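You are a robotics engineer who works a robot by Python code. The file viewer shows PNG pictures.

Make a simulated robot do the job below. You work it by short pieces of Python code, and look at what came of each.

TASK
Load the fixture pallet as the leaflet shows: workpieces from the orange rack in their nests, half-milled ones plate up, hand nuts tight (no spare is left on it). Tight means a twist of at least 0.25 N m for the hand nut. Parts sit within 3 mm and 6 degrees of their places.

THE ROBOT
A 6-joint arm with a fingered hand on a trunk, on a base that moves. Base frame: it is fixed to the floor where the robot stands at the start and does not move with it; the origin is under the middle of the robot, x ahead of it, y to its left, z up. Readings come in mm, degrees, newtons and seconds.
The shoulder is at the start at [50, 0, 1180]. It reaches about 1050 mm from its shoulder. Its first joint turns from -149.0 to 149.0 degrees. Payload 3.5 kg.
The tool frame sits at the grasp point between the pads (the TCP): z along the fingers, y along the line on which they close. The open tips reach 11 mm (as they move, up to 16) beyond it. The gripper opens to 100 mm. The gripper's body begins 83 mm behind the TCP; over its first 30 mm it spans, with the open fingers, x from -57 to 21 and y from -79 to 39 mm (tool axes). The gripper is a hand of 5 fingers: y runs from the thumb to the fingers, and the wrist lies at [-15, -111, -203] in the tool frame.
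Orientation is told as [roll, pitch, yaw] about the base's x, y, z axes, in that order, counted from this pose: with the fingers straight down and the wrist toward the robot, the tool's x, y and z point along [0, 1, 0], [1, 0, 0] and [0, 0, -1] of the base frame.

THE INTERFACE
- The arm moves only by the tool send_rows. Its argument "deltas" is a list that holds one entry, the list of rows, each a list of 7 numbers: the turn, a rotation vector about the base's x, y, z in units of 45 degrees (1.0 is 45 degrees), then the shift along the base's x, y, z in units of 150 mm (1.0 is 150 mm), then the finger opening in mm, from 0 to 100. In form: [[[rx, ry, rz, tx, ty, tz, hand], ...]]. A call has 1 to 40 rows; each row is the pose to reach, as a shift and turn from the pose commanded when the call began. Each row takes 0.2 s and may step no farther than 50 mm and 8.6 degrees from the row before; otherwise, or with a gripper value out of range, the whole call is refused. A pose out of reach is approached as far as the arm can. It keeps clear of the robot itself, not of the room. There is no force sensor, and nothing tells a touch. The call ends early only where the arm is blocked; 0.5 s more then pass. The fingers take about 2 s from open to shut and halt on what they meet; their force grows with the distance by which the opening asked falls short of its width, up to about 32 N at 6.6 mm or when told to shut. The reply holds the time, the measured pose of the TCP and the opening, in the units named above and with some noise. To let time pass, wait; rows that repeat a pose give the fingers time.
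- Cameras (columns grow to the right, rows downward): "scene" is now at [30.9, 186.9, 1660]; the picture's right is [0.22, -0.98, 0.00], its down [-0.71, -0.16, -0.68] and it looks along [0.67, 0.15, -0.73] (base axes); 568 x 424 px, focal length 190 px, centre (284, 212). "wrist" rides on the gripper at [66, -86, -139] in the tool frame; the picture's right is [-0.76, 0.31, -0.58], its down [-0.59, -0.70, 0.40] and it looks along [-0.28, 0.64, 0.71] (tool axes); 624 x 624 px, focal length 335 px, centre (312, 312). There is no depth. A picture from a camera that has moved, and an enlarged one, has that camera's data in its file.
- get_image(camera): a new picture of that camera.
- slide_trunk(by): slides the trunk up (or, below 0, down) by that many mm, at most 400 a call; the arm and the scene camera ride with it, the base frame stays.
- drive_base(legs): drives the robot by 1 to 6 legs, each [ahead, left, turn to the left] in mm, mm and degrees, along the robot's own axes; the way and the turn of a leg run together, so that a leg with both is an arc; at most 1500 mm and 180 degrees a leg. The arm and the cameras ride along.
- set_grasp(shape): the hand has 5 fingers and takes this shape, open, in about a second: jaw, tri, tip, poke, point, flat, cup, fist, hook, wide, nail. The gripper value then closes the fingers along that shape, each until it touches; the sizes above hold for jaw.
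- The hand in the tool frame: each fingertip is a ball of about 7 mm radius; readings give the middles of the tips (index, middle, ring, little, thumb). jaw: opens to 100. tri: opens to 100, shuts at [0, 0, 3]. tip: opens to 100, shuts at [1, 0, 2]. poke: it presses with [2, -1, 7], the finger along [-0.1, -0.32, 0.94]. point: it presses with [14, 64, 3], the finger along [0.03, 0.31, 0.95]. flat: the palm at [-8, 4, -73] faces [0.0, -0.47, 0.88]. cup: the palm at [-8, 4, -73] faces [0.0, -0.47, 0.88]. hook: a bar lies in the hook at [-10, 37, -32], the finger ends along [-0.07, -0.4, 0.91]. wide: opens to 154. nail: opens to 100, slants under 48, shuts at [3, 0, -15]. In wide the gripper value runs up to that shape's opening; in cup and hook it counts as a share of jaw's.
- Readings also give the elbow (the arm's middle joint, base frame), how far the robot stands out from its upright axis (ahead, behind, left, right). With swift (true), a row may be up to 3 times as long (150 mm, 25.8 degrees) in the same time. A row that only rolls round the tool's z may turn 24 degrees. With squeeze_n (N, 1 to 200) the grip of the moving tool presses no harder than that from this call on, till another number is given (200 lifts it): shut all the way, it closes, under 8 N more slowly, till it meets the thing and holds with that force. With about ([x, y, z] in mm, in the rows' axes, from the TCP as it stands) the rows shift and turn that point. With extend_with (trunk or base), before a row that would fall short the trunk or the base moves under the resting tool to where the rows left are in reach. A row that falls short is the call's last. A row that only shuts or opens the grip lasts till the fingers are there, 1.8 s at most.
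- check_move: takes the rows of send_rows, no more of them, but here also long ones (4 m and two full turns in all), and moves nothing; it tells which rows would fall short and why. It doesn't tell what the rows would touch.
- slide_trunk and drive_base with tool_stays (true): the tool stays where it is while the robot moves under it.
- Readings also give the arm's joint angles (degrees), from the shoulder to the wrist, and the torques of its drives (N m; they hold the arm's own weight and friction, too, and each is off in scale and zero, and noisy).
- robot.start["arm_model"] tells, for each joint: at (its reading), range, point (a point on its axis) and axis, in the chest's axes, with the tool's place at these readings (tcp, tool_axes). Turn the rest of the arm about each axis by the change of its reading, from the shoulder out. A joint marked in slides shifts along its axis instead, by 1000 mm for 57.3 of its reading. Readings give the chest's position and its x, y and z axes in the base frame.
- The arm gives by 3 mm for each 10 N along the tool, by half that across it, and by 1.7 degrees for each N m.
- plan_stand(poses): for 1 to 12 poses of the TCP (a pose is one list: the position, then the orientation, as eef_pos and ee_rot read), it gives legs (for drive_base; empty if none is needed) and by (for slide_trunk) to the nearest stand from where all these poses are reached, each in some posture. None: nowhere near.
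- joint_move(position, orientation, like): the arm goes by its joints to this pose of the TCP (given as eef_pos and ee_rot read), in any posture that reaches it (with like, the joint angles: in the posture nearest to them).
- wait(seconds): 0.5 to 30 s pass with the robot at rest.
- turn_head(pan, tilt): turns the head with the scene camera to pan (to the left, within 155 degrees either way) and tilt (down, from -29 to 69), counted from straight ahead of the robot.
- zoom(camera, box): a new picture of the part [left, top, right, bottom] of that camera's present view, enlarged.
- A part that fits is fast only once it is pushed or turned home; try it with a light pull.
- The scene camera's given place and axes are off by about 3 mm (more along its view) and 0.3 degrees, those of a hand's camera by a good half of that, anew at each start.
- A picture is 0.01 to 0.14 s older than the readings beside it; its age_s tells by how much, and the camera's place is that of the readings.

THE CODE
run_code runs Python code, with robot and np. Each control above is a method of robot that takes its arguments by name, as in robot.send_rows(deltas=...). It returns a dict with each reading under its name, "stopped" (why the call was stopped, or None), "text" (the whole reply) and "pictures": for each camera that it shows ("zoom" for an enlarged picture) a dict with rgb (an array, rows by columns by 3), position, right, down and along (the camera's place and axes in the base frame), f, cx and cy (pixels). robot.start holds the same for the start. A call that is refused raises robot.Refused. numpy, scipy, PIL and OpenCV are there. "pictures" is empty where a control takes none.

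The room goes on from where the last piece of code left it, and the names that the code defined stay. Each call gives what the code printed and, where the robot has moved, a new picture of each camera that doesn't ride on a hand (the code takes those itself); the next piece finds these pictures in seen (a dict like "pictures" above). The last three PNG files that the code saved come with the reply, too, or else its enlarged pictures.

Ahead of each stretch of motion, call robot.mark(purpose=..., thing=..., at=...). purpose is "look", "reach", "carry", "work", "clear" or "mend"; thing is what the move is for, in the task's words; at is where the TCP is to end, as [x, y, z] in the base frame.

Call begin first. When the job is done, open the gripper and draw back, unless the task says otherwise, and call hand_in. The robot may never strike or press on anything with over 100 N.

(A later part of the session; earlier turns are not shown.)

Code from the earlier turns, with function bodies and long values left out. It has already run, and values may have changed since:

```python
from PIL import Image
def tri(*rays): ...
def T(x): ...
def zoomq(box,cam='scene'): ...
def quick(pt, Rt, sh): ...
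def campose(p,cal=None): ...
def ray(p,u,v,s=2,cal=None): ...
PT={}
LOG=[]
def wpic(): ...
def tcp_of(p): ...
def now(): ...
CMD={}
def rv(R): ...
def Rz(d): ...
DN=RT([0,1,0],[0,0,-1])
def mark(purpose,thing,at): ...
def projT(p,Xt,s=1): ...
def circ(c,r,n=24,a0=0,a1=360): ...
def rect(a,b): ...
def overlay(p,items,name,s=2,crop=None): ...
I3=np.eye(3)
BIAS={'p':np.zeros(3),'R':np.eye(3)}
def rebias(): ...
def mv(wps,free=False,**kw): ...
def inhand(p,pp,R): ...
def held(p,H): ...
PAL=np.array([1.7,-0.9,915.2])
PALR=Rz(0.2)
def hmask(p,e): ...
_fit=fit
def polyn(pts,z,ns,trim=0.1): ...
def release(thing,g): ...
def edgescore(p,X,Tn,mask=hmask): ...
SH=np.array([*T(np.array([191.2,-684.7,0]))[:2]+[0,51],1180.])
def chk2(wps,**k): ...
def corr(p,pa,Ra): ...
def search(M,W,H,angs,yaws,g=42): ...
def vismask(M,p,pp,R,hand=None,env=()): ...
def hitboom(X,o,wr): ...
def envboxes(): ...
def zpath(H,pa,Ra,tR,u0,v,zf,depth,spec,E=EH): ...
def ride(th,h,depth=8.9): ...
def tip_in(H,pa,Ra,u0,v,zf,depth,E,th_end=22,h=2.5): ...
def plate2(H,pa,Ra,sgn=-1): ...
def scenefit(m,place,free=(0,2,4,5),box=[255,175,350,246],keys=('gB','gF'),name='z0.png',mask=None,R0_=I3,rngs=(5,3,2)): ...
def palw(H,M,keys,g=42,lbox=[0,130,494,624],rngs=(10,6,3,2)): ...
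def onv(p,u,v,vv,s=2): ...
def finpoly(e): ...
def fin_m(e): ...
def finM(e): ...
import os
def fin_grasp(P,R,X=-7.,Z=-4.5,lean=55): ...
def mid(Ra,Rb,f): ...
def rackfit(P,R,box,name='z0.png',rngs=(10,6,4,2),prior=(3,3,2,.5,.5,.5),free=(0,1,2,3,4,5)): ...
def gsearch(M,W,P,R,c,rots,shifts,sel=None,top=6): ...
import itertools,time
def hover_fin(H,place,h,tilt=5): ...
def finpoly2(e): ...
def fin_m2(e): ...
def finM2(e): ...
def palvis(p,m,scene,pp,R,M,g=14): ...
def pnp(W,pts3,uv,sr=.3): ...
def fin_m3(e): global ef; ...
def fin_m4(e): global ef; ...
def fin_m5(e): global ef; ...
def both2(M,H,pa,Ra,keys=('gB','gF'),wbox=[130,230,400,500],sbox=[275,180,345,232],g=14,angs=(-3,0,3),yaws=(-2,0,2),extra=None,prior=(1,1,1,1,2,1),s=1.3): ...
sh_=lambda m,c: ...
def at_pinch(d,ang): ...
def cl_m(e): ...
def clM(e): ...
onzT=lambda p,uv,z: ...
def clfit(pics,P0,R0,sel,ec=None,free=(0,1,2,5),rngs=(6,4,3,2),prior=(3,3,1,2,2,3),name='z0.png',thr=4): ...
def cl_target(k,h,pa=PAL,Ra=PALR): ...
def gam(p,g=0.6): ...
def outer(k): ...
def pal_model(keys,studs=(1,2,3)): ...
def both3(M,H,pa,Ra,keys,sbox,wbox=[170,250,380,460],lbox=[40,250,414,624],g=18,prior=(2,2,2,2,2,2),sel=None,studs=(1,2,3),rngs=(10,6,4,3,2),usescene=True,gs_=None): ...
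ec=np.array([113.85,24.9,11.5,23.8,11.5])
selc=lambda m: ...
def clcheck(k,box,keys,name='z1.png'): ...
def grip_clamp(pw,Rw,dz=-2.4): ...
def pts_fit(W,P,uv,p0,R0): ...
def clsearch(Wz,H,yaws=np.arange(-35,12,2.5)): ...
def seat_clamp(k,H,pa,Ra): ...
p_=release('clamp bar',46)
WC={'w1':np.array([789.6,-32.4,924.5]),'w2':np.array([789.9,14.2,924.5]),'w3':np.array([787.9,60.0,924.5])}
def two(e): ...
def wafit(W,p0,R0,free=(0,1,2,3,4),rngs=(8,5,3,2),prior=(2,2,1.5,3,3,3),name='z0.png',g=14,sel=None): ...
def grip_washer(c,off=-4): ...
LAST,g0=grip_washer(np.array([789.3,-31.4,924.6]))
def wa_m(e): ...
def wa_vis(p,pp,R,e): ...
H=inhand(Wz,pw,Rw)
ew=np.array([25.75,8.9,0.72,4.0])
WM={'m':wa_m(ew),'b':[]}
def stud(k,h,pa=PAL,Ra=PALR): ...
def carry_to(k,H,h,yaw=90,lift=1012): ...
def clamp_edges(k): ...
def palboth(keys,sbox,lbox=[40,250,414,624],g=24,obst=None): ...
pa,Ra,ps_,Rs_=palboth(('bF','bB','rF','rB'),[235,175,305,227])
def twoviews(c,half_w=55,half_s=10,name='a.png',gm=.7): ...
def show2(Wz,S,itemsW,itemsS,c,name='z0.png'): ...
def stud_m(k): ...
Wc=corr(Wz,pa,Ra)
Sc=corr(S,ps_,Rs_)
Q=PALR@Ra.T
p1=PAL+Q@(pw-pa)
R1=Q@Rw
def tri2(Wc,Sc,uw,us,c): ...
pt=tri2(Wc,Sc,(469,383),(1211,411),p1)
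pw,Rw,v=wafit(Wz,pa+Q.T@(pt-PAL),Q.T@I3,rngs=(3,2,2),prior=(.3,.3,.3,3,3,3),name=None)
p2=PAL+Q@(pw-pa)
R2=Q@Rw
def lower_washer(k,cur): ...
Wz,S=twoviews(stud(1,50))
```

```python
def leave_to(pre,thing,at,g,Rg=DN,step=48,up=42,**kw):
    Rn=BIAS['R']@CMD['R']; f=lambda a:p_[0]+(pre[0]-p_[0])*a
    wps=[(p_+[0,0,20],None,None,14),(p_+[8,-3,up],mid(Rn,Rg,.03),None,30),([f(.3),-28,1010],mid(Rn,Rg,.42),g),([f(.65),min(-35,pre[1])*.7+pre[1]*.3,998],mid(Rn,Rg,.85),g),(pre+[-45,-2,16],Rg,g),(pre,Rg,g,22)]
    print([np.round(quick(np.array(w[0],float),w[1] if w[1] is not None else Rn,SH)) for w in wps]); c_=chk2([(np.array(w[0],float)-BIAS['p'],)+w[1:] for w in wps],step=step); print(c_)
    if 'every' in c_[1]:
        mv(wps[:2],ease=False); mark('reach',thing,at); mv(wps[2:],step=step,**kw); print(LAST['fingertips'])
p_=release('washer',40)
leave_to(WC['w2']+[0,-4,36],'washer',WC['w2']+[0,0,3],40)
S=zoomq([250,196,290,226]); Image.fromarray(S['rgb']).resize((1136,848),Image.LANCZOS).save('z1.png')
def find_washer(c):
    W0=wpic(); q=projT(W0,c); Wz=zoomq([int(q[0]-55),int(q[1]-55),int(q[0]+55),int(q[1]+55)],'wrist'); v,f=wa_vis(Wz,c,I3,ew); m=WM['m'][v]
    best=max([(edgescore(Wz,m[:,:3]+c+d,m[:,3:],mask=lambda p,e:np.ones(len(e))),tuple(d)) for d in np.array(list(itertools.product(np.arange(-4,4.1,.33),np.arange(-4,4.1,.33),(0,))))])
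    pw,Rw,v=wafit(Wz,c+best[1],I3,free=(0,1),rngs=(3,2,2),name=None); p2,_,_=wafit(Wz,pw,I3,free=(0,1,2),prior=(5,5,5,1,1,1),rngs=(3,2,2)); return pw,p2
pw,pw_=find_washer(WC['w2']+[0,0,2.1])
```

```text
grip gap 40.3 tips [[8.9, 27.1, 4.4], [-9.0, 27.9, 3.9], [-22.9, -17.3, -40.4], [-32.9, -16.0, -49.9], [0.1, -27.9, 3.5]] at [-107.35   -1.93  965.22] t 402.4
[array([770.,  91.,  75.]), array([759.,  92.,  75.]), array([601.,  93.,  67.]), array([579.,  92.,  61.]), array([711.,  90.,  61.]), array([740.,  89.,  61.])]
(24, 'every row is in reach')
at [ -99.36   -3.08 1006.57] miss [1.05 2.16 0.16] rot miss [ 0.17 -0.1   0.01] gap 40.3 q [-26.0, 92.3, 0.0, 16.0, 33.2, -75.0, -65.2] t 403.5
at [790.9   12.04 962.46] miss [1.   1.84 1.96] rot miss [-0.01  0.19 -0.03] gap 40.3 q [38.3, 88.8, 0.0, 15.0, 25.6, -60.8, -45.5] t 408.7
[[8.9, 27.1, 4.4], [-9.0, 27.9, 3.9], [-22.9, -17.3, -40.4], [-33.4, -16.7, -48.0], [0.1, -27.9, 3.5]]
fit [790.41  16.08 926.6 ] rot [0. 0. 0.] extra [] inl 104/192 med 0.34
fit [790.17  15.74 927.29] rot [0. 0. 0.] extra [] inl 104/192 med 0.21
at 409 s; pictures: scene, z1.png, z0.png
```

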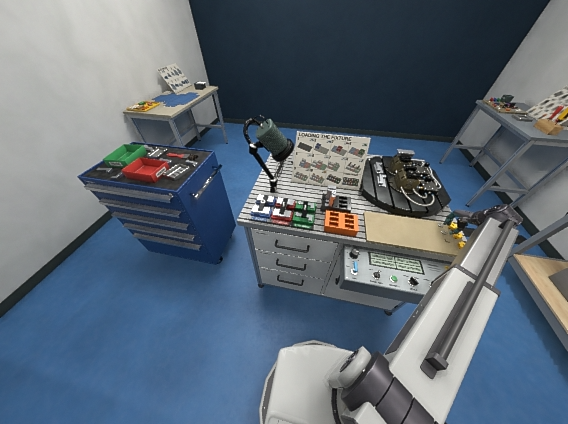

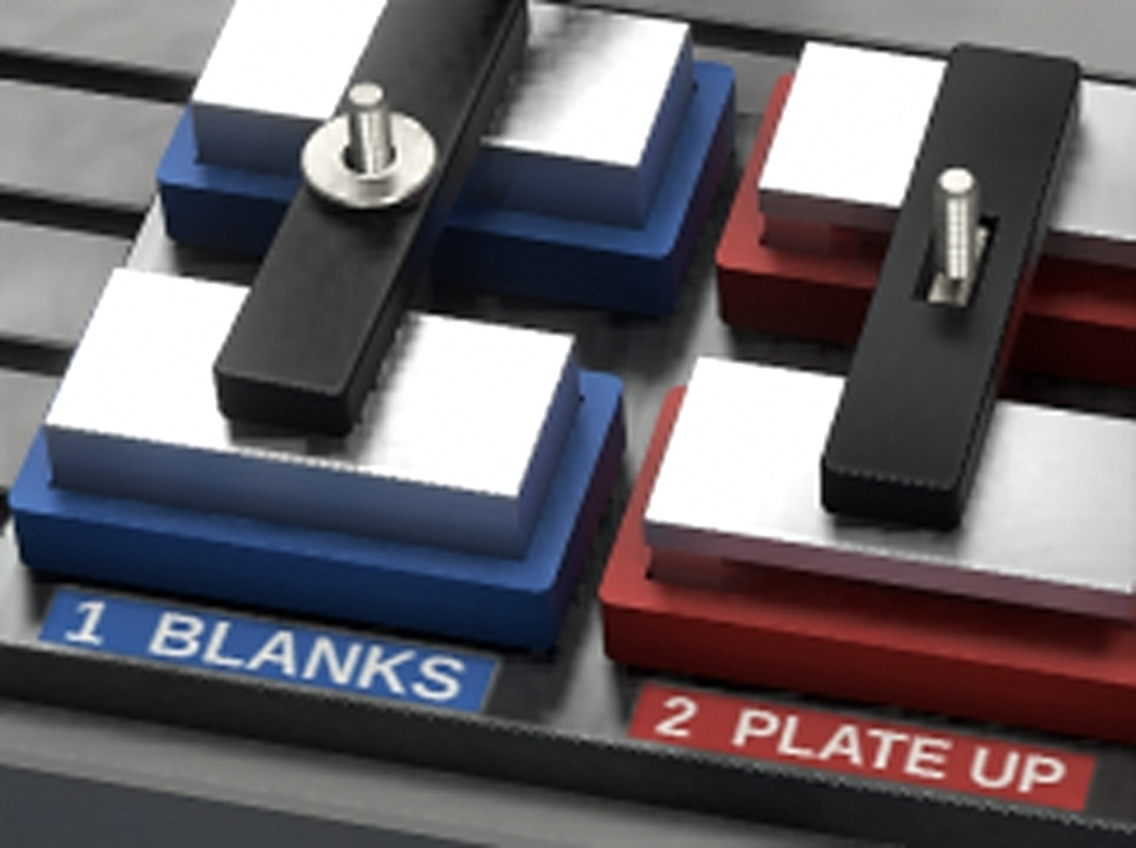

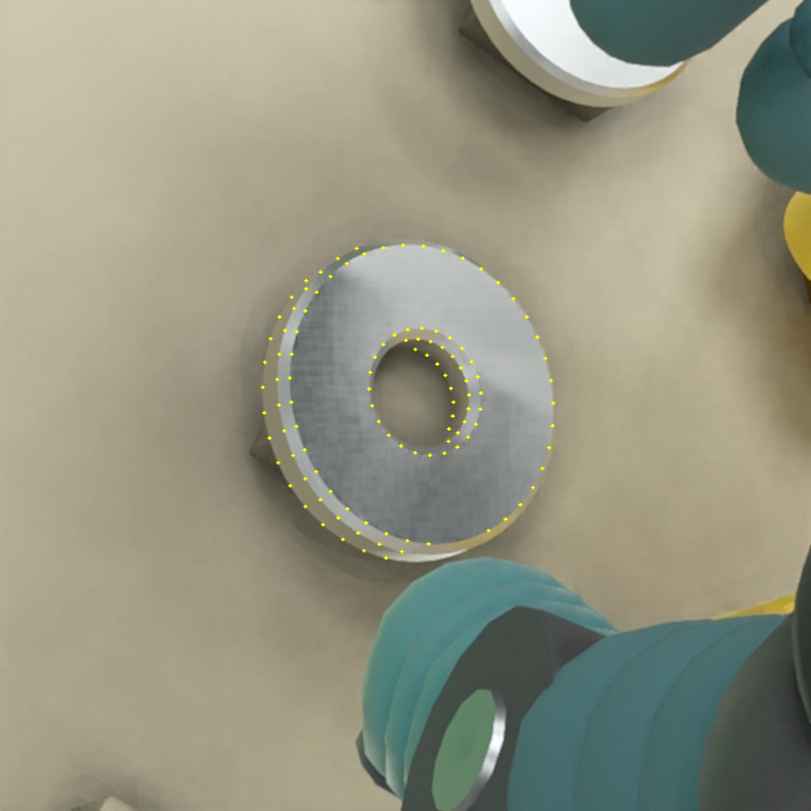

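```python
LAST,g0=grip_washer(np.array([790.1,15.6,925.7]))
mark('carry','washer',PAL+[0,0,50])
mv([(g0+[0,0,7],None,0,4),(g0+[-12,-3,26],None,0,11)],ease=False); print(LAST['fingertips'])
def washer_inhand(H0=None,name='z0.png'):
    Wz=zoomq([250,320,370,440],'wrist'); tips=np.array(LAST['fingertips'])[[0,1,4]]; t,tR=tcp_of(Wz)
    c=t+tR@(np.array([-0.5,2.9,0.9]) if H0 is None else H0); v,f=wa_vis(Wz,c,I3,ew); m=WM['m'][v]; one=lambda p,e:np.ones(len(e))
    best=max([(edgescore(Wz,m[:,:3]+c+d,m[:,3:],mask=one),tuple(d)) for d in np.array(list(itertools.product(np.arange(-4,4.1,.25),np.arange(-4,4.1,.25),(0,))))])
    pw,Rw,v=wafit(Wz,c+best[1],I3,rngs=(3,2,2),prior=(1,1,.5,3,3,3),name=name); H=inhand(Wz,pw,Rw); print(H[0],[H[1].T@(q-H[0]) for q in tips],np.degrees(rv(Rw))); return Wz,H
Wz,H=washer_inhand()
```

```text
at [788.71  14.15 926.34] miss [-1.39 -0.65 -2.26] rot miss [-0.07  0.13  0.03] gap 31.7 q [38.1, 86.2, 0.0, 15.1, 26.2, -58.4, -46.6] t 410.2
[0.46, 20.21, 1.67, -2.03, 0.65, 0.39, 0.0] [0.1, 20.6, 1.73, -0.25, 0.52, 0.27, 0.16] [[7.8, 22.5, 4.4], [-8.3, 20.5, 2.8], [-22.8, -17.9, -42.6], [-31.5, -16.1, -52.9], [0.5, -16.0, 1.6]]
grip gap 21.0 tips [[9.2, 14.8, 3.6], [-9.0, 18.2, 4.4], [-24.3, -17.6, -41.5], [-33.5, -16.3, -50.0], [-0.5, -19.0, 2.9]] at [788.62  13.88 926.78] t 411.4
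20.6 [[9.2, 14.8, 3.6], [-7.3, 15.8, 3.8], [-22.7, -19.5, -50.5], [-31.1, -17.4, -60.2], [0.5, -18.4, 2.5]] [0.08, 20.52, 1.72, -1.95, 0.45, 0.23, 0.05]
at [778.46   9.49 954.21] miss [ 0.36 -2.31 -0.39] rot miss [-0.03  0.03  0.02] gap 19.2 q [37.6, 88.1, 0.0, 14.5, 25.4, -59.9, -45.1] t 413.5
[[9.2, 14.8, 3.6], [-9.2, 16.2, 4.0], [-23.4, -19.8, -54.7], [-32.0, -17.0, -62.6], [0.6, -16.9, 3.2]]
fit [778.17  10.92 952.59] rot [-1.19  0.24  0.  ] extra [] inl 81/192 med 0.14
[0.28 1.44 1.62] [array([-8.92, 13.4 , -1.74]), array([ 9.48, 14.81, -2.05]), array([ -0.31, -18.3 ,  -1.95])] [-1.19  0.24  0.  ]
at 414 s; pictures: scene, z0.png
```

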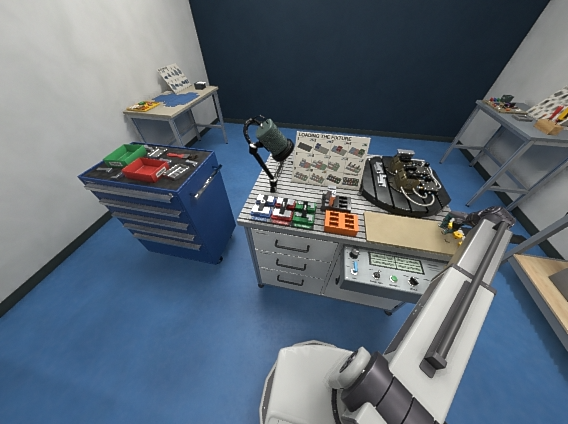

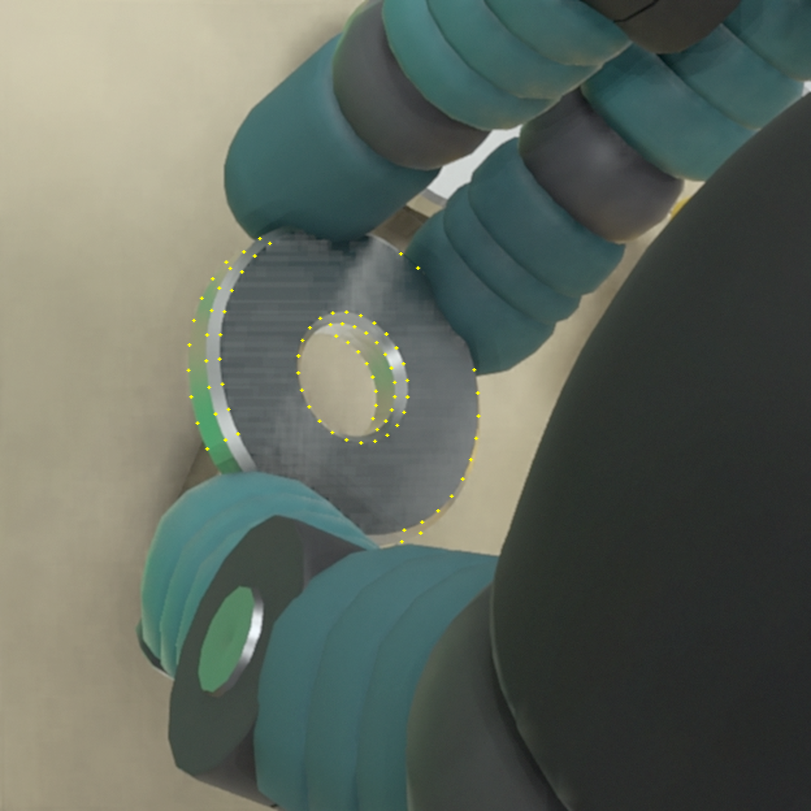

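```python
carry_to(2,H,73.5)
def washer_hover(k,H,keys,sbox):
    pa,Ra,ps_,Rs_=palboth(keys,sbox)
    Wz,H=washer_inhand(H[0],name=None); pw,Rw=held(Wz,H); _,S=twoviews(stud(k,68))
    Wc=corr(Wz,pa,Ra); Sc=corr(S,ps_,Rs_); Q=PALR@Ra.T; p1=PAL+Q@(pw-pa); R1=Q@Rw; o=T(campose(Wc)[0]); d=(p1-o)/np.linalg.norm(p1-o)
    # depth along the hand camera's ray from the scene view
    m=WM['m'][:64]; keep=np.r_[np.abs(m[:40,1])>6,np.ones(24,bool)]; m=m[keep]; one=lambda p,e:np.ones(len(e))
    best=max([(edgescore(Sc,m[:,:3]@R1.T+p1+d*s,m[:,3:]@R1.T,mask=one),s) for s in np.arange(-3,3.01,.2)])
    p2=p1+d*best[1]; print('wrist only',PALR.T@(p1-PAL),'with scene',PALR.T@(p2-PAL),best)
    v,_=wa_vis(Wc,p1,R1,ew); sm=np.vstack([stud_m(k),clamp_edges(k)])
    show2(Wc,Sc,[(WM['m'][v],p1,R1),(sm,PAL,PALR)],[(WM['m'][:64],p2,R1),(sm,PAL,PALR)],p1)
    return PALR.T@((p1+p2)/2-PAL)
cur=washer_hover(2,H,('bF','bB','rF','rB','gF','gB'),[252,178,312,223])
```

```text
[array([697.,  90.,  61.]), array([578.,  92.,  64.]), array([600.,  93.,  72.]), array([707.,  92.,  81.]), array([730.,  91.,  80.])]
(21, 'every row is in reach')
at [  2.73   1.36 987.68] miss [-0.41  1.98 -2.64] rot miss [ 0.26 -0.28 -0.16] gap 17.7 q [-18.4, 90.9, 0.0, 14.3, 35.5, -79.6, -74.7] t 418.8
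[[7.6, 15.5, 3.9], [-9.2, 16.2, 4.0], [-23.4, -19.8, -54.7], [-32.0, -17.0, -62.6], [0.4, -17.8, 3.4]]
pal [-0.92  0.6  -0.04] [-0.23 -0.14  0.11] scene [-0.18  0.74  0.  ]
fit [  1.81   1.93 986.07] rot [ 0.9  -1.61  0.  ] extra [] inl 78/192 med 0.22
[-0.56  0.93  1.61] [array([-14.64,  -8.14,  -1.86]), array([-15.3 ,   8.66,  -2.13]), array([18.68, -1.03, -2.21])] [ 0.9  -1.61  0.  ]
wrist only [ 1.21  1.95 70.92] with scene [ 1.02  2.1  70.61] (np.float64(45.30883218566467), np.float64(0.400000000000003))
at 419 s; pictures: scene, z0.png
```

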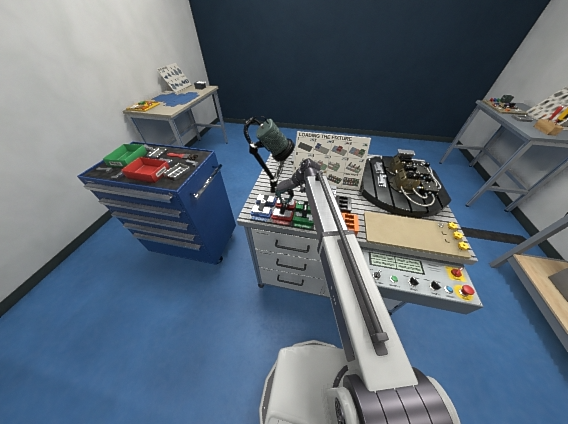

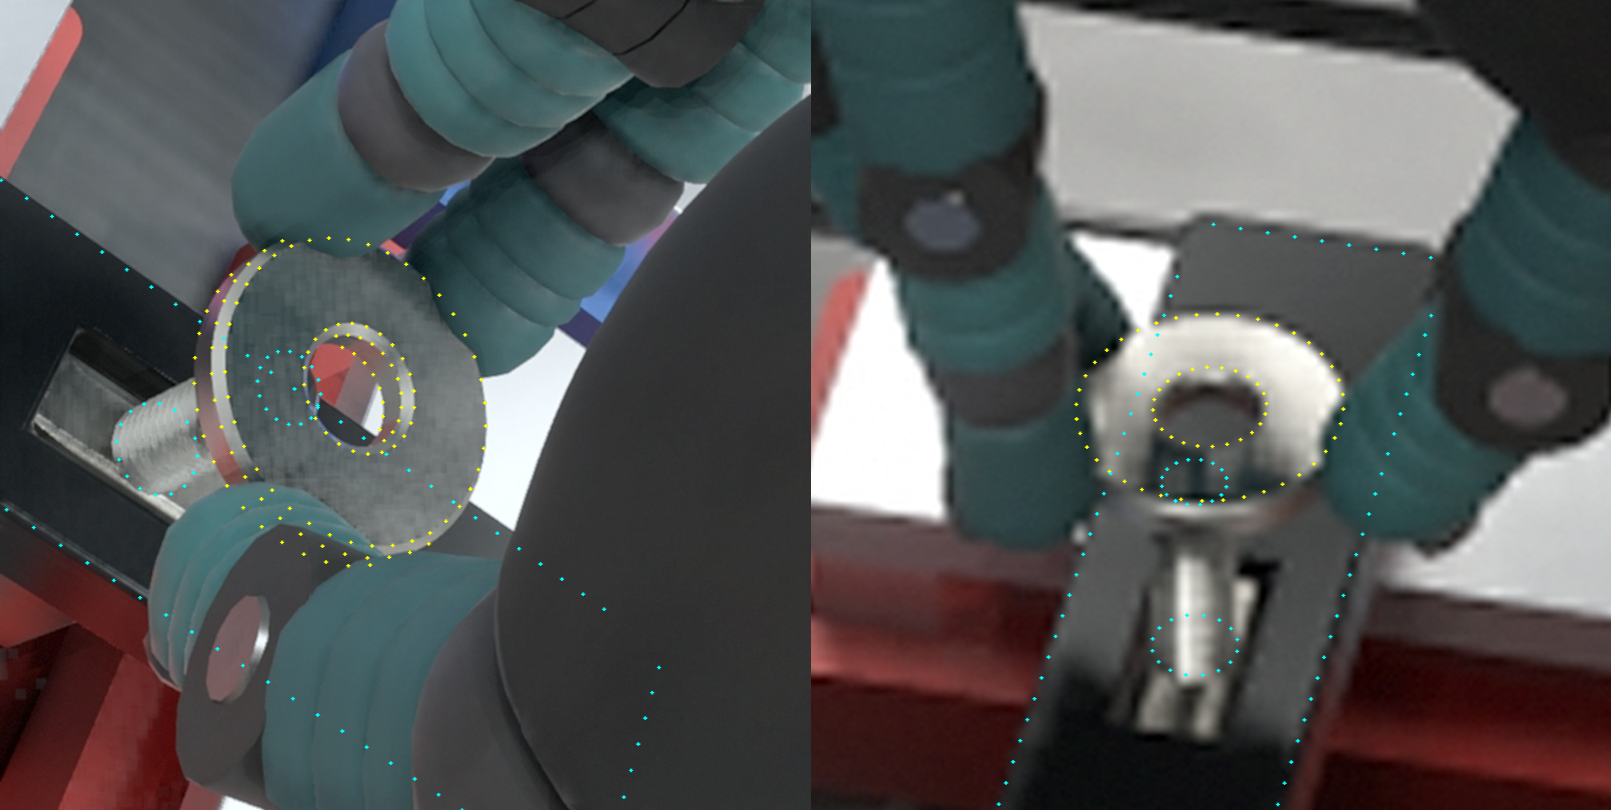

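```python
def lower_washer(k,cur,end=49):
    rebias(); t_,tR_=now(); d=PALR@(np.array([(k-2)*111.8,0,0])-np.array([cur[0],cur[1],0]))
    z=lambda h:t_+d+[0,0,h-cur[2]]; h0=min(cur[2]-0.5,70)
    mv([(z(h0),None,None,1.5),(z(h0-1),None,None,1),(z(61),None,None,3),(z(end),None,None,5)],ease=False); print(LAST['joint torques'],LOG[-2][0]['joint torques'],LAST['fingertips'])
lower_washer(2,cur)
Wz,S=twoviews(stud(2,50)); show2(Wz,S,[],[],stud(2,50))
```

```text
at [  1.38  -3.19 968.77] miss [-0.23 -2.52  2.85] rot miss [ 0.07  0.13 -0.01] gap 17.7 q [-18.6, 89.3, 0.0, 14.2, 35.7, -78.2, -75.6] t 420.8
[-0.08, 17.93, 1.85, 0.75, 0.44, 0.15, -0.01] [0.29, 20.14, 1.61, 0.8, 0.85, -0.04, 0.01] [[7.6, 15.5, 3.9], [-9.2, 16.2, 4.0], [-23.4, -19.8, -54.7], [-32.0, -17.0, -62.6], [0.4, -17.8, 3.4]]
at 421 s; pictures: scene, z0.png
```

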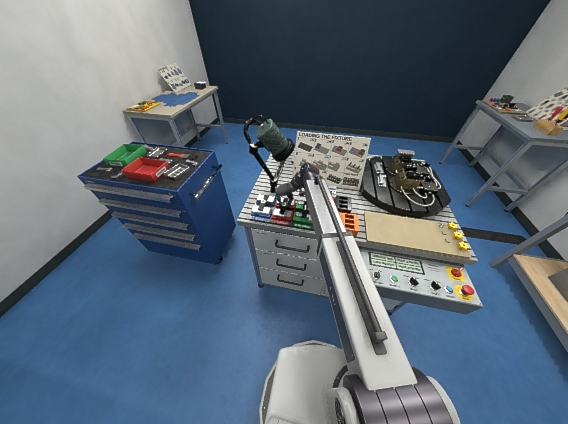

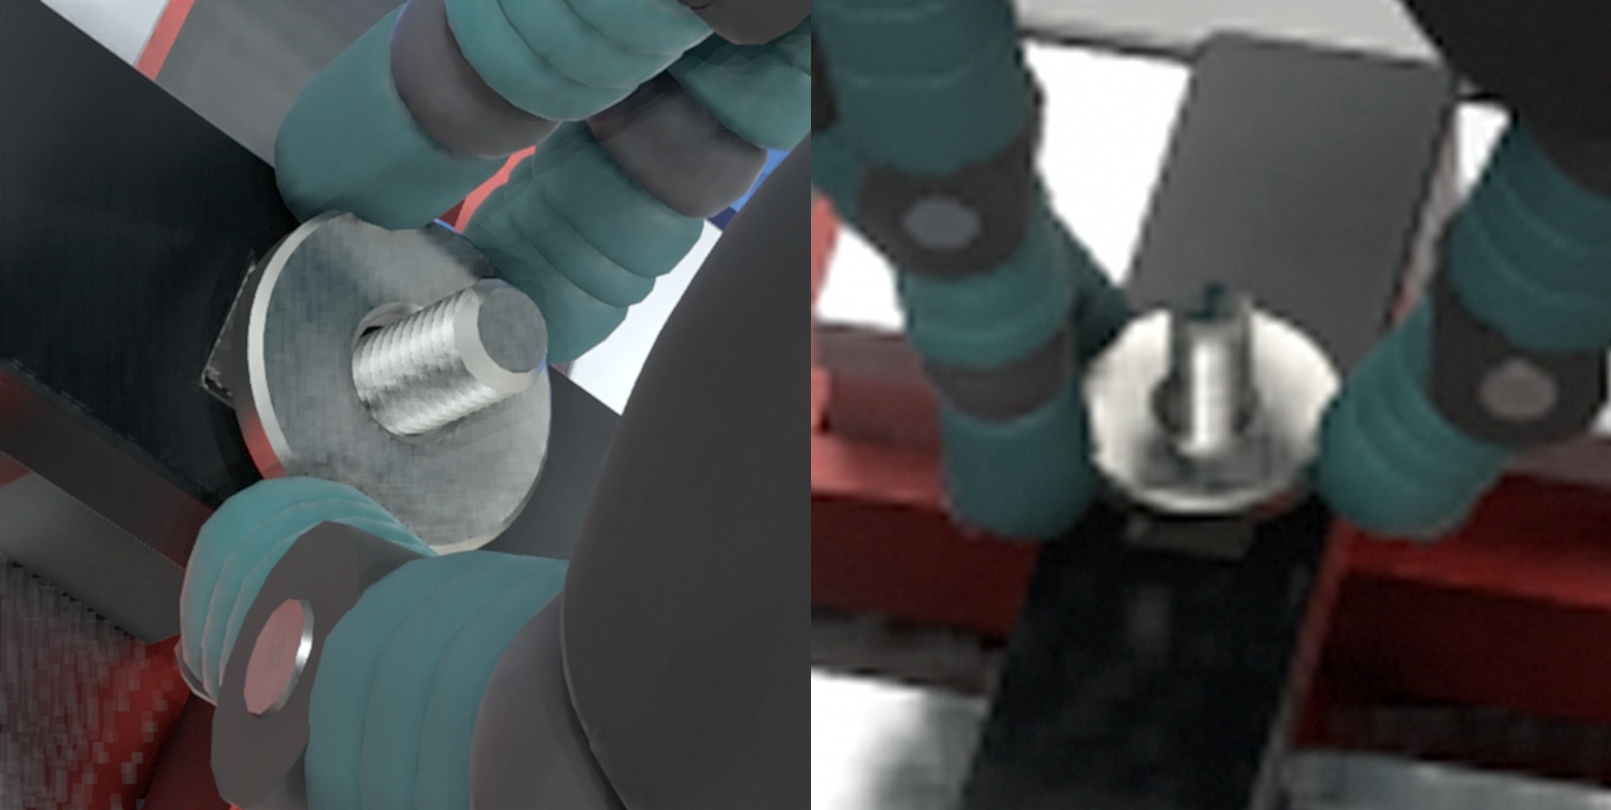

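```python
p_=release('washer',40)
leave_to(WC['w3']+[0,-1,36],'washer',WC['w3']+[0,0,3],40)
S=zoomq([262,196,302,226]); Image.fromarray(S['rgb']).resize((1136,848),Image.LANCZOS).save('z1.png')
pw,pw_=find_washer(WC['w3']+[0,0,2.1])
```

```text
grip gap 40.2 tips [[8.1, 27.0, 4.1], [-8.9, 26.9, 4.5], [-24.4, -16.7, -42.1], [-32.4, -17.3, -51.0], [-0.5, -28.2, 3.6]] at [  1.79  -0.49 967.83] t 422.5
[array([729.,  91.,  79.]), array([719.,  93.,  80.]), array([595.,  93.,  71.]), array([605.,  92.,  62.]), array([750.,  90.,  60.]), array([777.,  89.,  60.])]
(21, 'every row is in reach')
at [   9.04   -5.3  1009.87] miss [-0.58 -1.64  1.95] rot miss [0.15 0.06 0.21] gap 40.2 q [-18.1, 92.6, 0.0, 13.7, 34.9, -79.6, -71.9] t 423.6
at [786.8   56.86 961.87] miss [-1.1  -2.14  1.37] rot miss [-0.36  0.51  0.15] gap 40.2 q [36.1, 88.9, 0.0, 17.1, 24.6, -60.4, -43.1] t 428.4
[[8.1, 27.0, 4.1], [-8.9, 26.9, 4.5], [-24.3, -17.2, -41.6], [-33.3, -15.4, -49.1], [-0.5, -28.2, 3.6]]
fit [787.33  60.67 926.6 ] rot [0. 0. 0.] extra [] inl 99/192 med 0.22
fit [787.39  60.75 926.42] rot [0. 0. 0.] extra [] inl 99/192 med 0.20
at 428 s; pictures: scene, z1.png, z0.png
```

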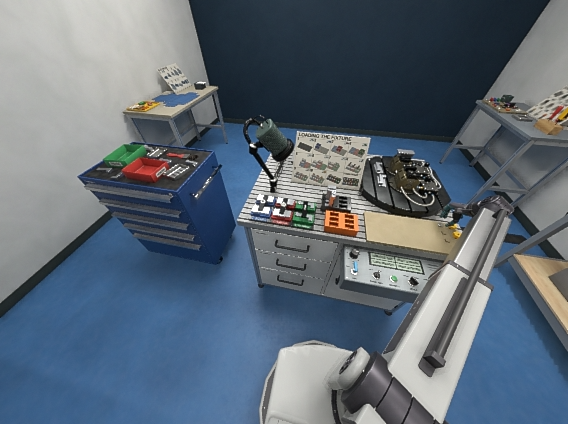

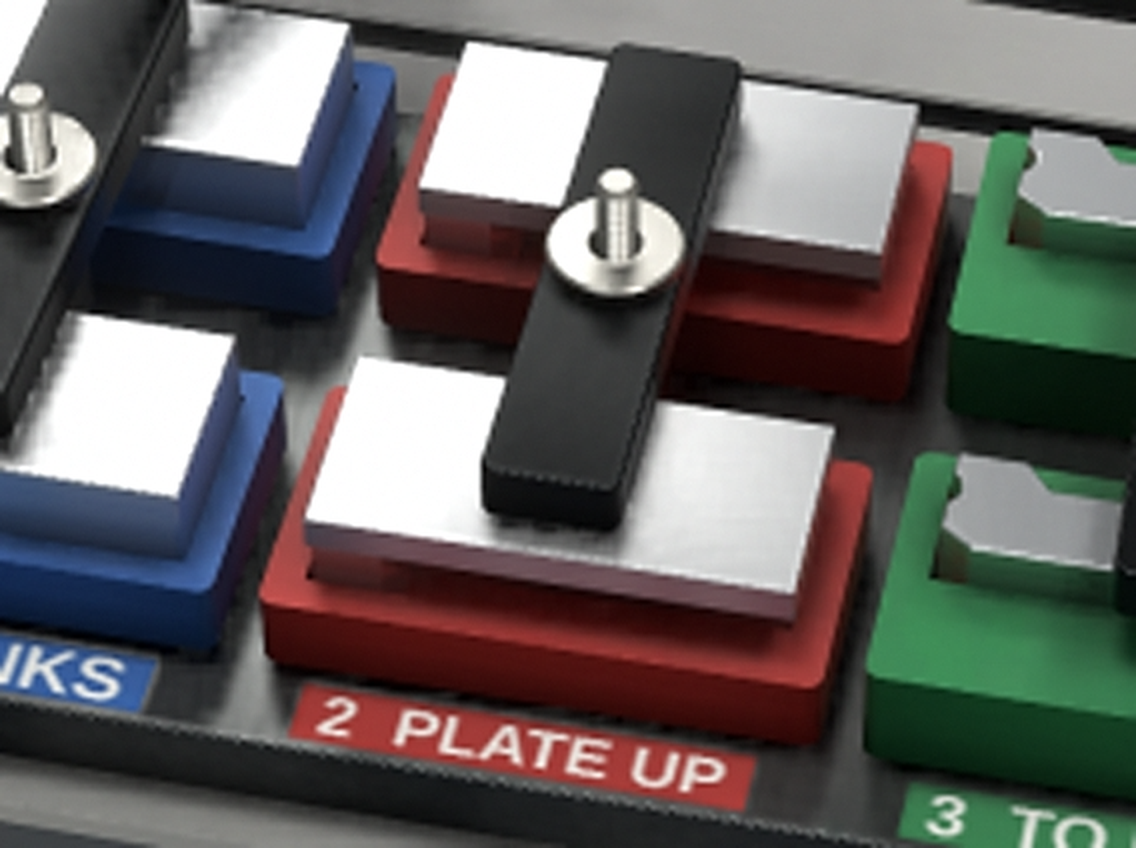

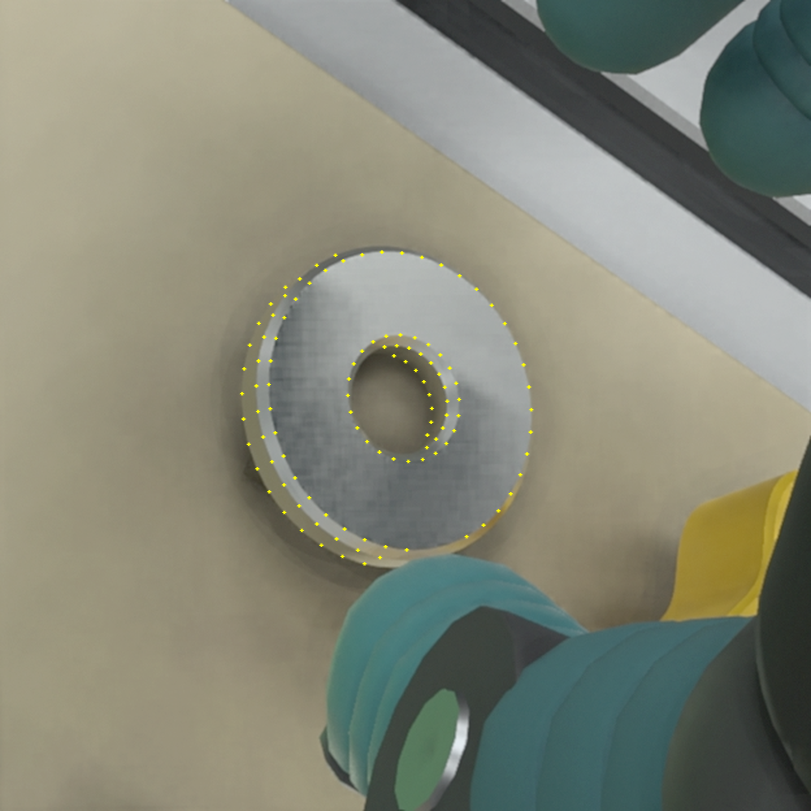

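```python
LAST,g0=grip_washer(np.array([787.4,60.7,924.8]),off=-1.6)
mark('carry','washer',PAL+[111.8,0,50])
mv([(g0+[0,0,7],None,0,4),(g0+[-12,-6,26],None,0,11)],ease=False); print(LAST['fingertips'])
Wz,H=washer_inhand()
```

```text
at [788.29  62.24 927.77] miss [0.89 2.34 0.07] rot miss [ 0.22 -0.37  0.02] gap 33.8 q [35.8, 86.4, 0.0, 17.2, 24.8, -57.1, -44.3] t 430.0
[-0.03, 21.29, 1.7, -1.5, 0.58, 0.4, 0.11] [-0.66, 21.07, 1.86, -0.19, 0.45, 0.42, 0.09] [[9.6, 25.0, 3.8], [-9.0, 21.9, 2.7], [-24.3, -16.9, -42.2], [-32.7, -15.4, -49.9], [-0.1, -21.8, 2.8]]
grip gap 21.8 tips [[7.9, 17.3, 4.6], [-9.0, 15.8, 4.0], [-24.6, -17.3, -42.9], [-32.9, -16.3, -51.0], [0.2, -16.9, 2.4]] at [788.29  61.95 928.21] t 431.6
22.4 [[9.3, 17.7, 2.4], [-8.8, 16.0, 2.8], [-23.6, -19.7, -50.9], [-31.2, -18.7, -60.1], [0.2, -16.9, 2.4]] [0.25, 21.27, 1.74, -1.34, 0.52, 0.33, 0.05]
at [777.19  55.8  953.6 ] miss [ 1.79  1.9  -0.1 ] rot miss [ 0.18 -0.45 -0.12] gap 21.5 q [35.4, 88.3, 0.0, 16.4, 24.1, -58.6, -42.8] t 433.7
[[9.3, 17.7, 2.4], [-8.7, 15.9, 3.4], [-23.8, -18.3, -54.8], [-31.5, -16.0, -62.6], [0.0, -17.4, 3.5]]
fit [774.6   57.08 952.06] rot [-0.32  2.03  0.  ] extra [] inl 90/192 med 0.16
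[2.6  1.27 1.53] [array([-6.62, 16.46, -1.02]), array([11.4 , 14.62, -1.25]), array([  2.65, -18.65,  -2.02])] [-0.32  2.03  0.  ]
at 434 s; pictures: scene, z0.png
```

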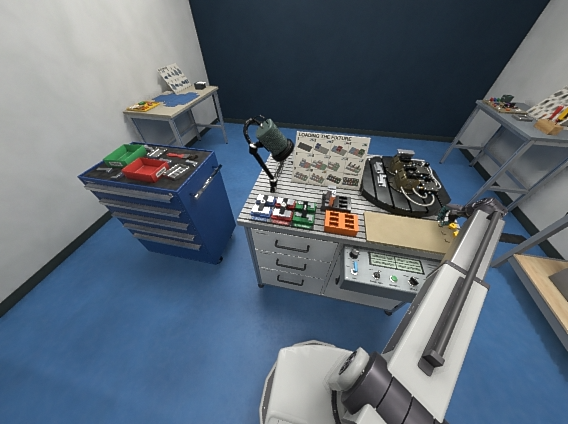

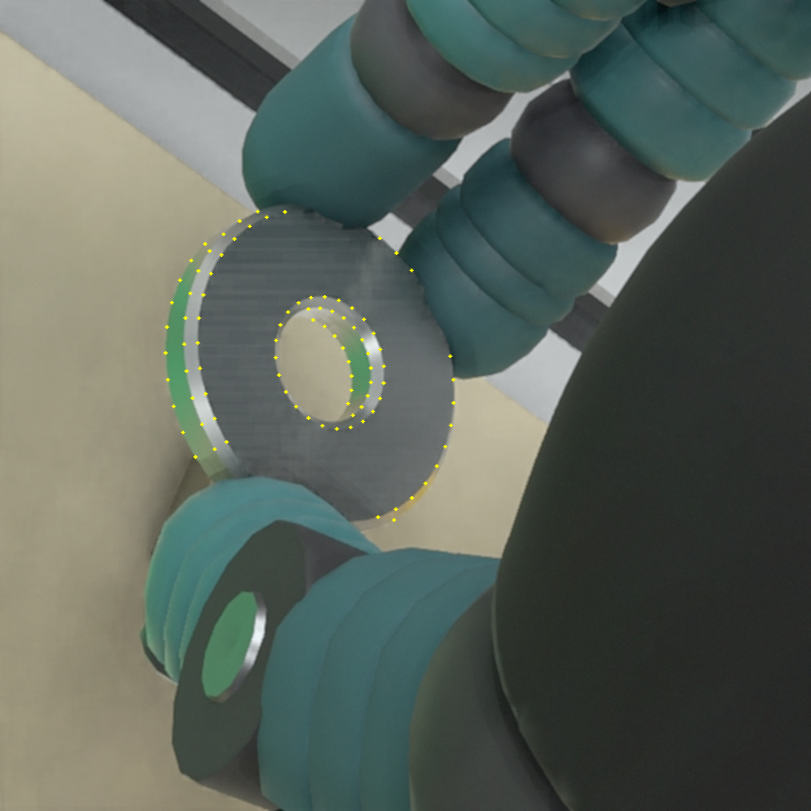

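```python
carry_to(3,H,73.5,lift=1005)
cur=washer_hover(3,H,('rF','rB','gF','gB'),[274,180,334,225])
```

```text
[array([733.,  90.,  59.]), array([591.,  91.,  65.]), array([603.,  93.,  75.]), array([689.,  92.,  86.]), array([705.,  91.,  85.])]
(20, 'every row is in reach')
at [113.44   1.73 989.33] miss [-1.32 -0.36 -0.89] rot miss [ 0.03  0.2  -0.11] gap 19.6 q [-9.7, 91.0, 0.0, 12.9, 37.0, -85.0, -81.7] t 438.6
[[8.5, 18.5, 3.4], [-10.1, 13.8, 2.5], [-23.8, -18.3, -54.8], [-31.5, -16.0, -62.6], [-0.2, -17.2, 2.8]]
pal [-1.15 -0.06  0.07] [ 0.36 -0.46 -0.05] scene [-0.07  0.45  0.  ]
fit [111.74  -1.18 987.69] rot [ 0.28 -0.75  0.  ] extra [] inl 78/192 med 0.21
[2.91 1.69 1.64] [array([-16.85,  -5.56,  -1.45]), array([-12.1 ,  13.03,  -0.71]), array([18.88,  3.07, -1.48])] [ 0.28 -0.75  0.  ]
wrist only [111.77  -0.06  71.53] with scene [110.86   0.58  70.11] (np.float64(44.28075574337198), np.float64(1.8000000000000043))
at 439 s; pictures: scene, z0.png
```

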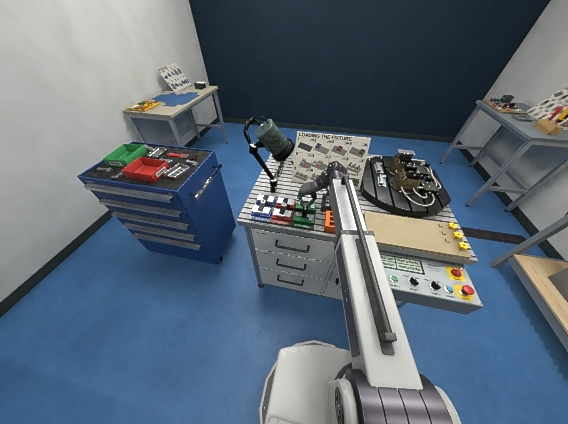

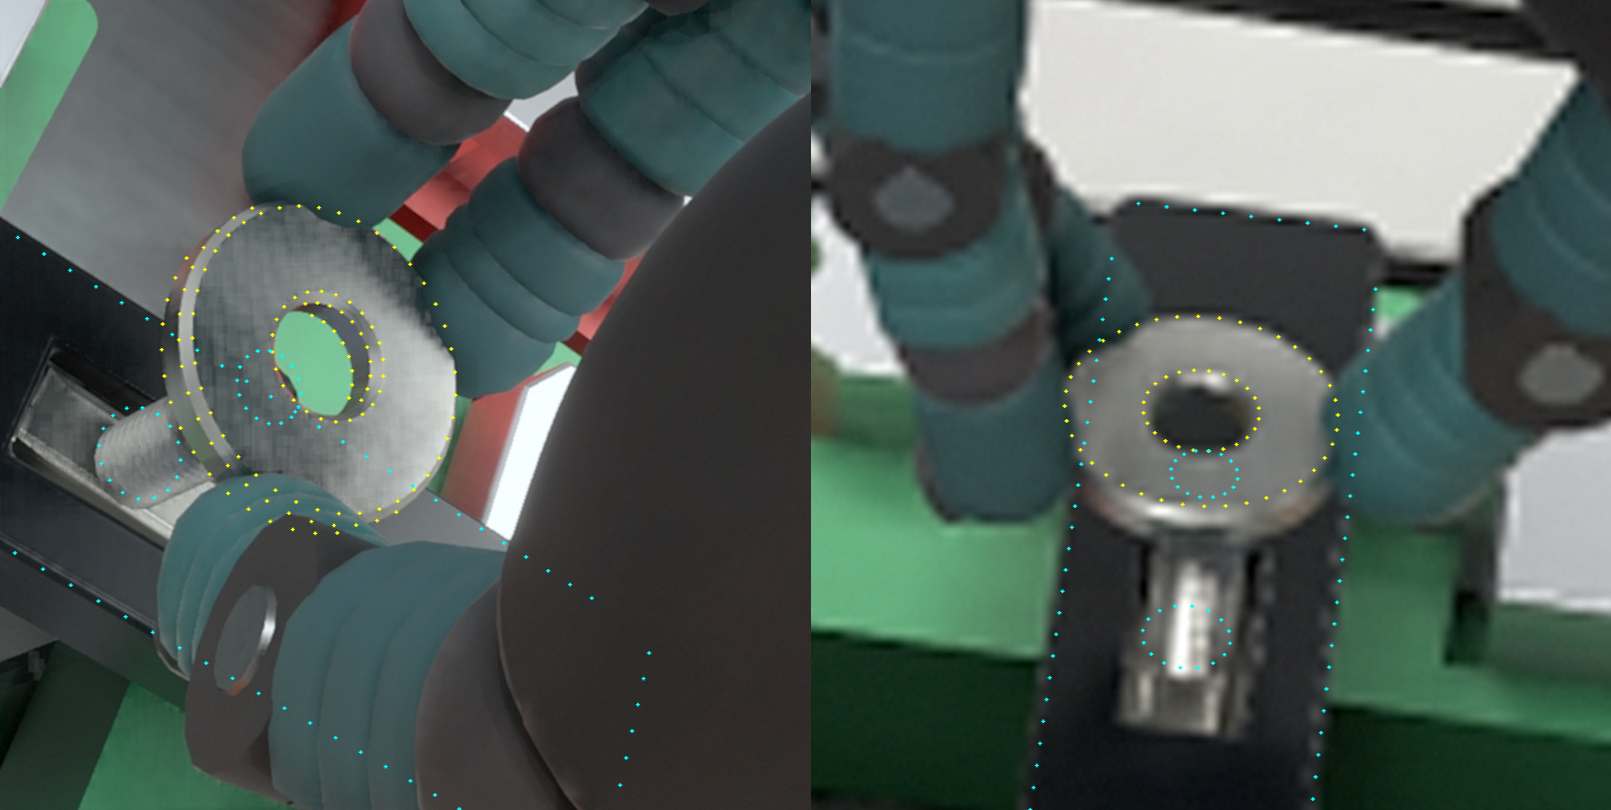

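```python
lower_washer(3,[111.05,0.3,70.8],end=48.5)
Wz,S=twoviews(stud(3,50)); show2(Wz,S,[],[],stud(3,50))
print(robot.start['arm_model'])
```

```text
at [114.15   0.4  970.21] miss [-0.05 -1.03  3.18] rot miss [ 0.01  0.11 -0.  ] gap 20.1 q [-9.6, 89.3, 0.0, 12.9, 37.2, -83.6, -82.8] t 440.3
[0.52, 15.22, 1.81, -1.56, 0.09, -0.43, 0.08] [0.42, 19.22, 1.77, 0.76, 0.84, -0.14, 0.08] [[8.5, 18.5, 3.4], [-10.1, 13.8, 2.5], [-23.8, -18.3, -54.8], [-31.5, -16.0, -62.6], [-1.2, -17.0, 3.1]]
{'at': [54.06, 114.02, 0.0, 3.25, 29.15, -90.14, -47.69], 'range': [[-147.0, 147.0], [38.0, 138.0], [0.0, 0.0], [0.0, 19.0], [-164.0, 164.0], [-115.0, 115.0], [-172.0, 172.0]], 'point': [[51.2, 0.2, -129.8], [51.4, 0.2, 0.2], [244.6, -265.9, 146.6], [285.8, -322.7, 177.8], [285.8, -322.7, 177.8], [339.4, -396.7, 218.5], [378.5, -396.7, 166.5]], 'axis': [[-0.0012, -0.0002, -1.0], [-0.8096, -0.587, 0.0011], [0.0, 0.0, 0.0], [0.5366, -0.7394, 0.4066], [0.5366, -0.7394, 0.4066], [-0.5912, -0.6732, -0.4441], [0.6008, -0.0002, -0.7994]], 'slides': [False, False, False, True, False, False, False], 'tcp': [450.4, -381.7, 15.4], 'tool_axes': [[0.0, 1.0, -0.0002], [1.0, 0.0, -0.0013], [-0.0013, -0.0002, -1.0]]}
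at 440 s; pictures: scene, z0.png
```

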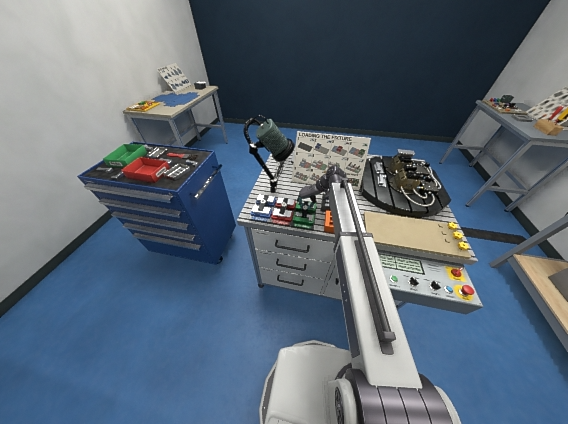

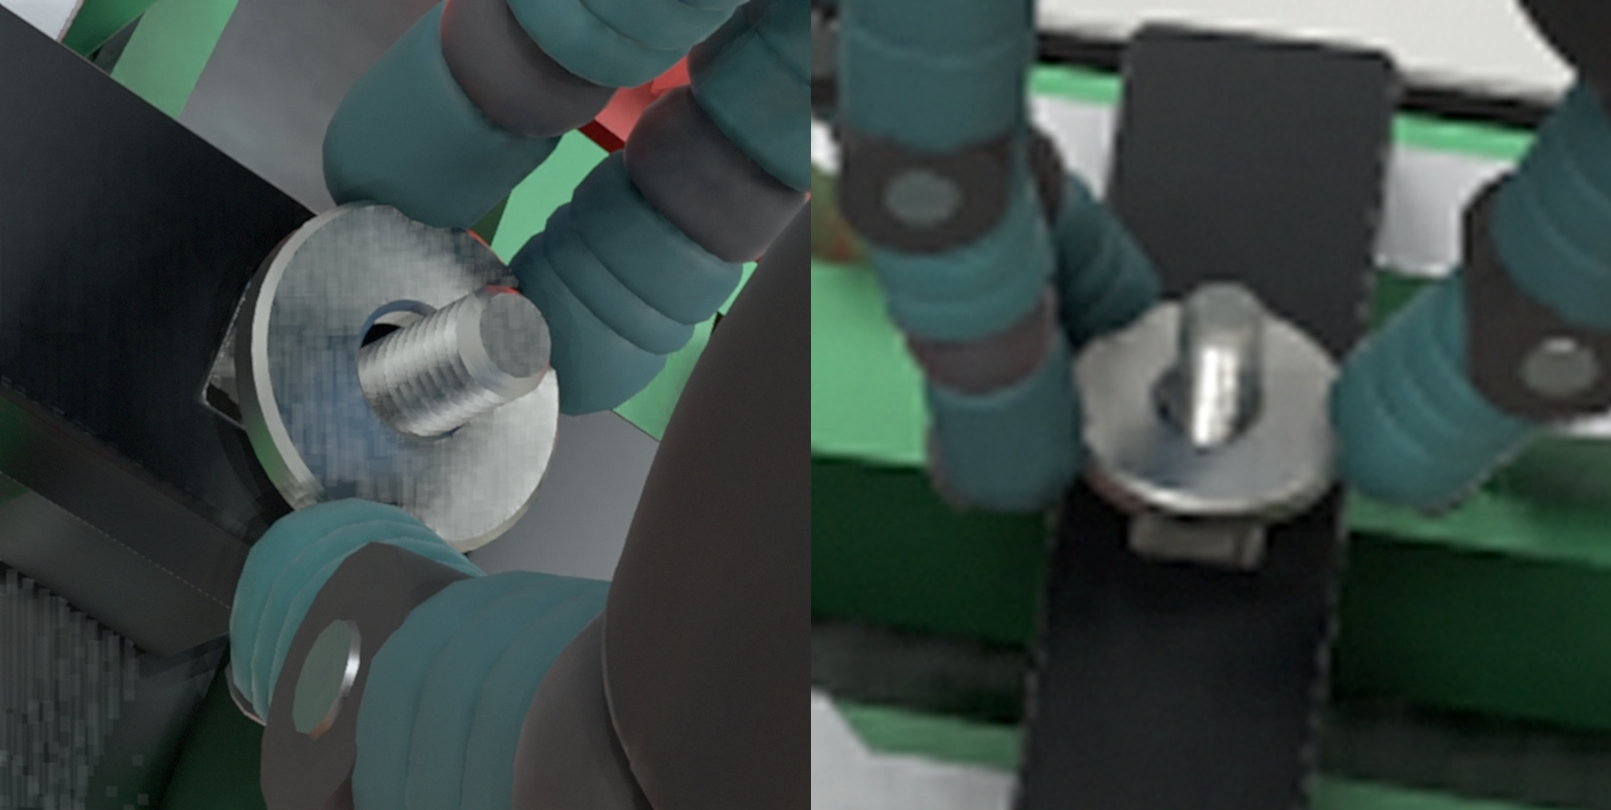

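```python
p_=release('washer',40)
Sn=zoomq([446,219,478,254]); print(Sn['rgb'].shape)
def star_pts(Rl,Rv_,ph,n=96,k2=0.0):
    a=np.linspace(0,2*np.pi,n,endpoint=False); r=(Rl+Rv_)/2+(Rl-Rv_)/2*np.cos(6*a)+k2*(np.cos(12*a)-1); return np.stack([r*np.cos(a+ph),r*np.sin(a+ph)],1)
def star_m(Rl,Rv_,z,k2=0.0,n=96):
    P=star_pts(Rl,Rv_,0,n,k2); Tn=np.roll(P,-1,0)-np.roll(P,1,0); Tn/=np.linalg.norm(Tn,axis=1,keepdims=True)
    return np.hstack([P,np.full((n,1),z),Tn,np.zeros((n,1))])
def nut_m(e):
    Rl,Rv_,k2,th,d=e
    return np.vstack([star_m(Rl,Rv_,0,k2),star_m(Rl,Rv_,-th,k2),circ((0,0,0),d/2,20)])
def nut_vis(p,pp,R,e):
    m=nut_m(e); o=R.T@(T(campose(p)[0])-pp); o2=o[:2]/np.linalg.norm(o[:2]); v=np.ones(len(m),bool)
    nrm=np.stack([m[:,4],-m[:,3]],1); rad=m[:,:2]/np.linalg.norm(m[:,:2],axis=1,keepdims=True)
    v[96:192]=((nrm@o2>0.25)&(rad@o2>0.3))[96:192]; return v
en=np.array([19.5,16,0,12,8.5]); one=lambda p,e:np.ones(len(e))
def nut_search(p,c,e,dxy=3,phs=np.arange(0,60,3),step=1.0,mask=one):
    best=(-1,)
    for ph in phs:
        R=Rz(ph); v=nut_vis(p,c,R,e); m=nut_m(e)[v]; X=m[:,:3]@R.T+c; Tn=m[:,3:]@R.T
        for d in itertools.product(np.arange(-dxy,dxy+.01,step),np.arange(-dxy,dxy+.01,step),(0,)):
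            s=edgescore(p,X+d,Tn,mask=mask)
            if s>best[0]: best=(s,ph,np.array(d))
    return c+best[2],Rz(best[1])
NC={}; items=[]
for k in ('n1','n2','n3'):
    c,R=nut_search(Sn,T(PT[k]),en); v=nut_vis(Sn,c,R,en)
    pp,R,e=_fit(Sn,nut_m,c,R,free=(0,1,5),extra=en,rngs=(6,4,3,2),mask=lambda p,e:v); NC[k]=(pp,np.degrees(rv(R))[2]); items.append((nut_m(e)[v],pp,R))
print(NC); overlay(Sn,items,'z0.png',s=2.4)
```

```text
grip gap 41.1 tips [[7.4, 27.1, 3.9], [-8.9, 27.2, 4.0], [-23.9, -17.6, -42.3], [-33.1, -15.0, -50.9], [0.2, -28.4, 3.4]] at [113.91   0.91 967.26] t 442.0
(424, 568, 3)
fit [837.55 -59.28 935.37] rot [0.   0.   0.15] extra [18.93 15.29  0.03 12.89  8.65] inl 147/212 med 0.15
fit [837.93   1.28 934.79] rot [0.   0.   0.11] extra [18.97 15.29  0.03 12.89  8.63] inl 150/212 med 0.19
fit [833.92  57.73 935.64] rot [0.   0.   1.36] extra [18.96 15.27  0.03 12.91  8.57] inl 147/212 med 0.18
{'n1': (array([837.55, -59.28, 935.37]), np.float64(30.154511220085613)), 'n2': (array([837.93,   1.28, 934.79]), np.float64(30.114865730741613)), 'n3': (array([833.92,  57.73, 935.64]), np.float64(25.359062684774916))}
at 442 s; pictures: scene, z0.png
```

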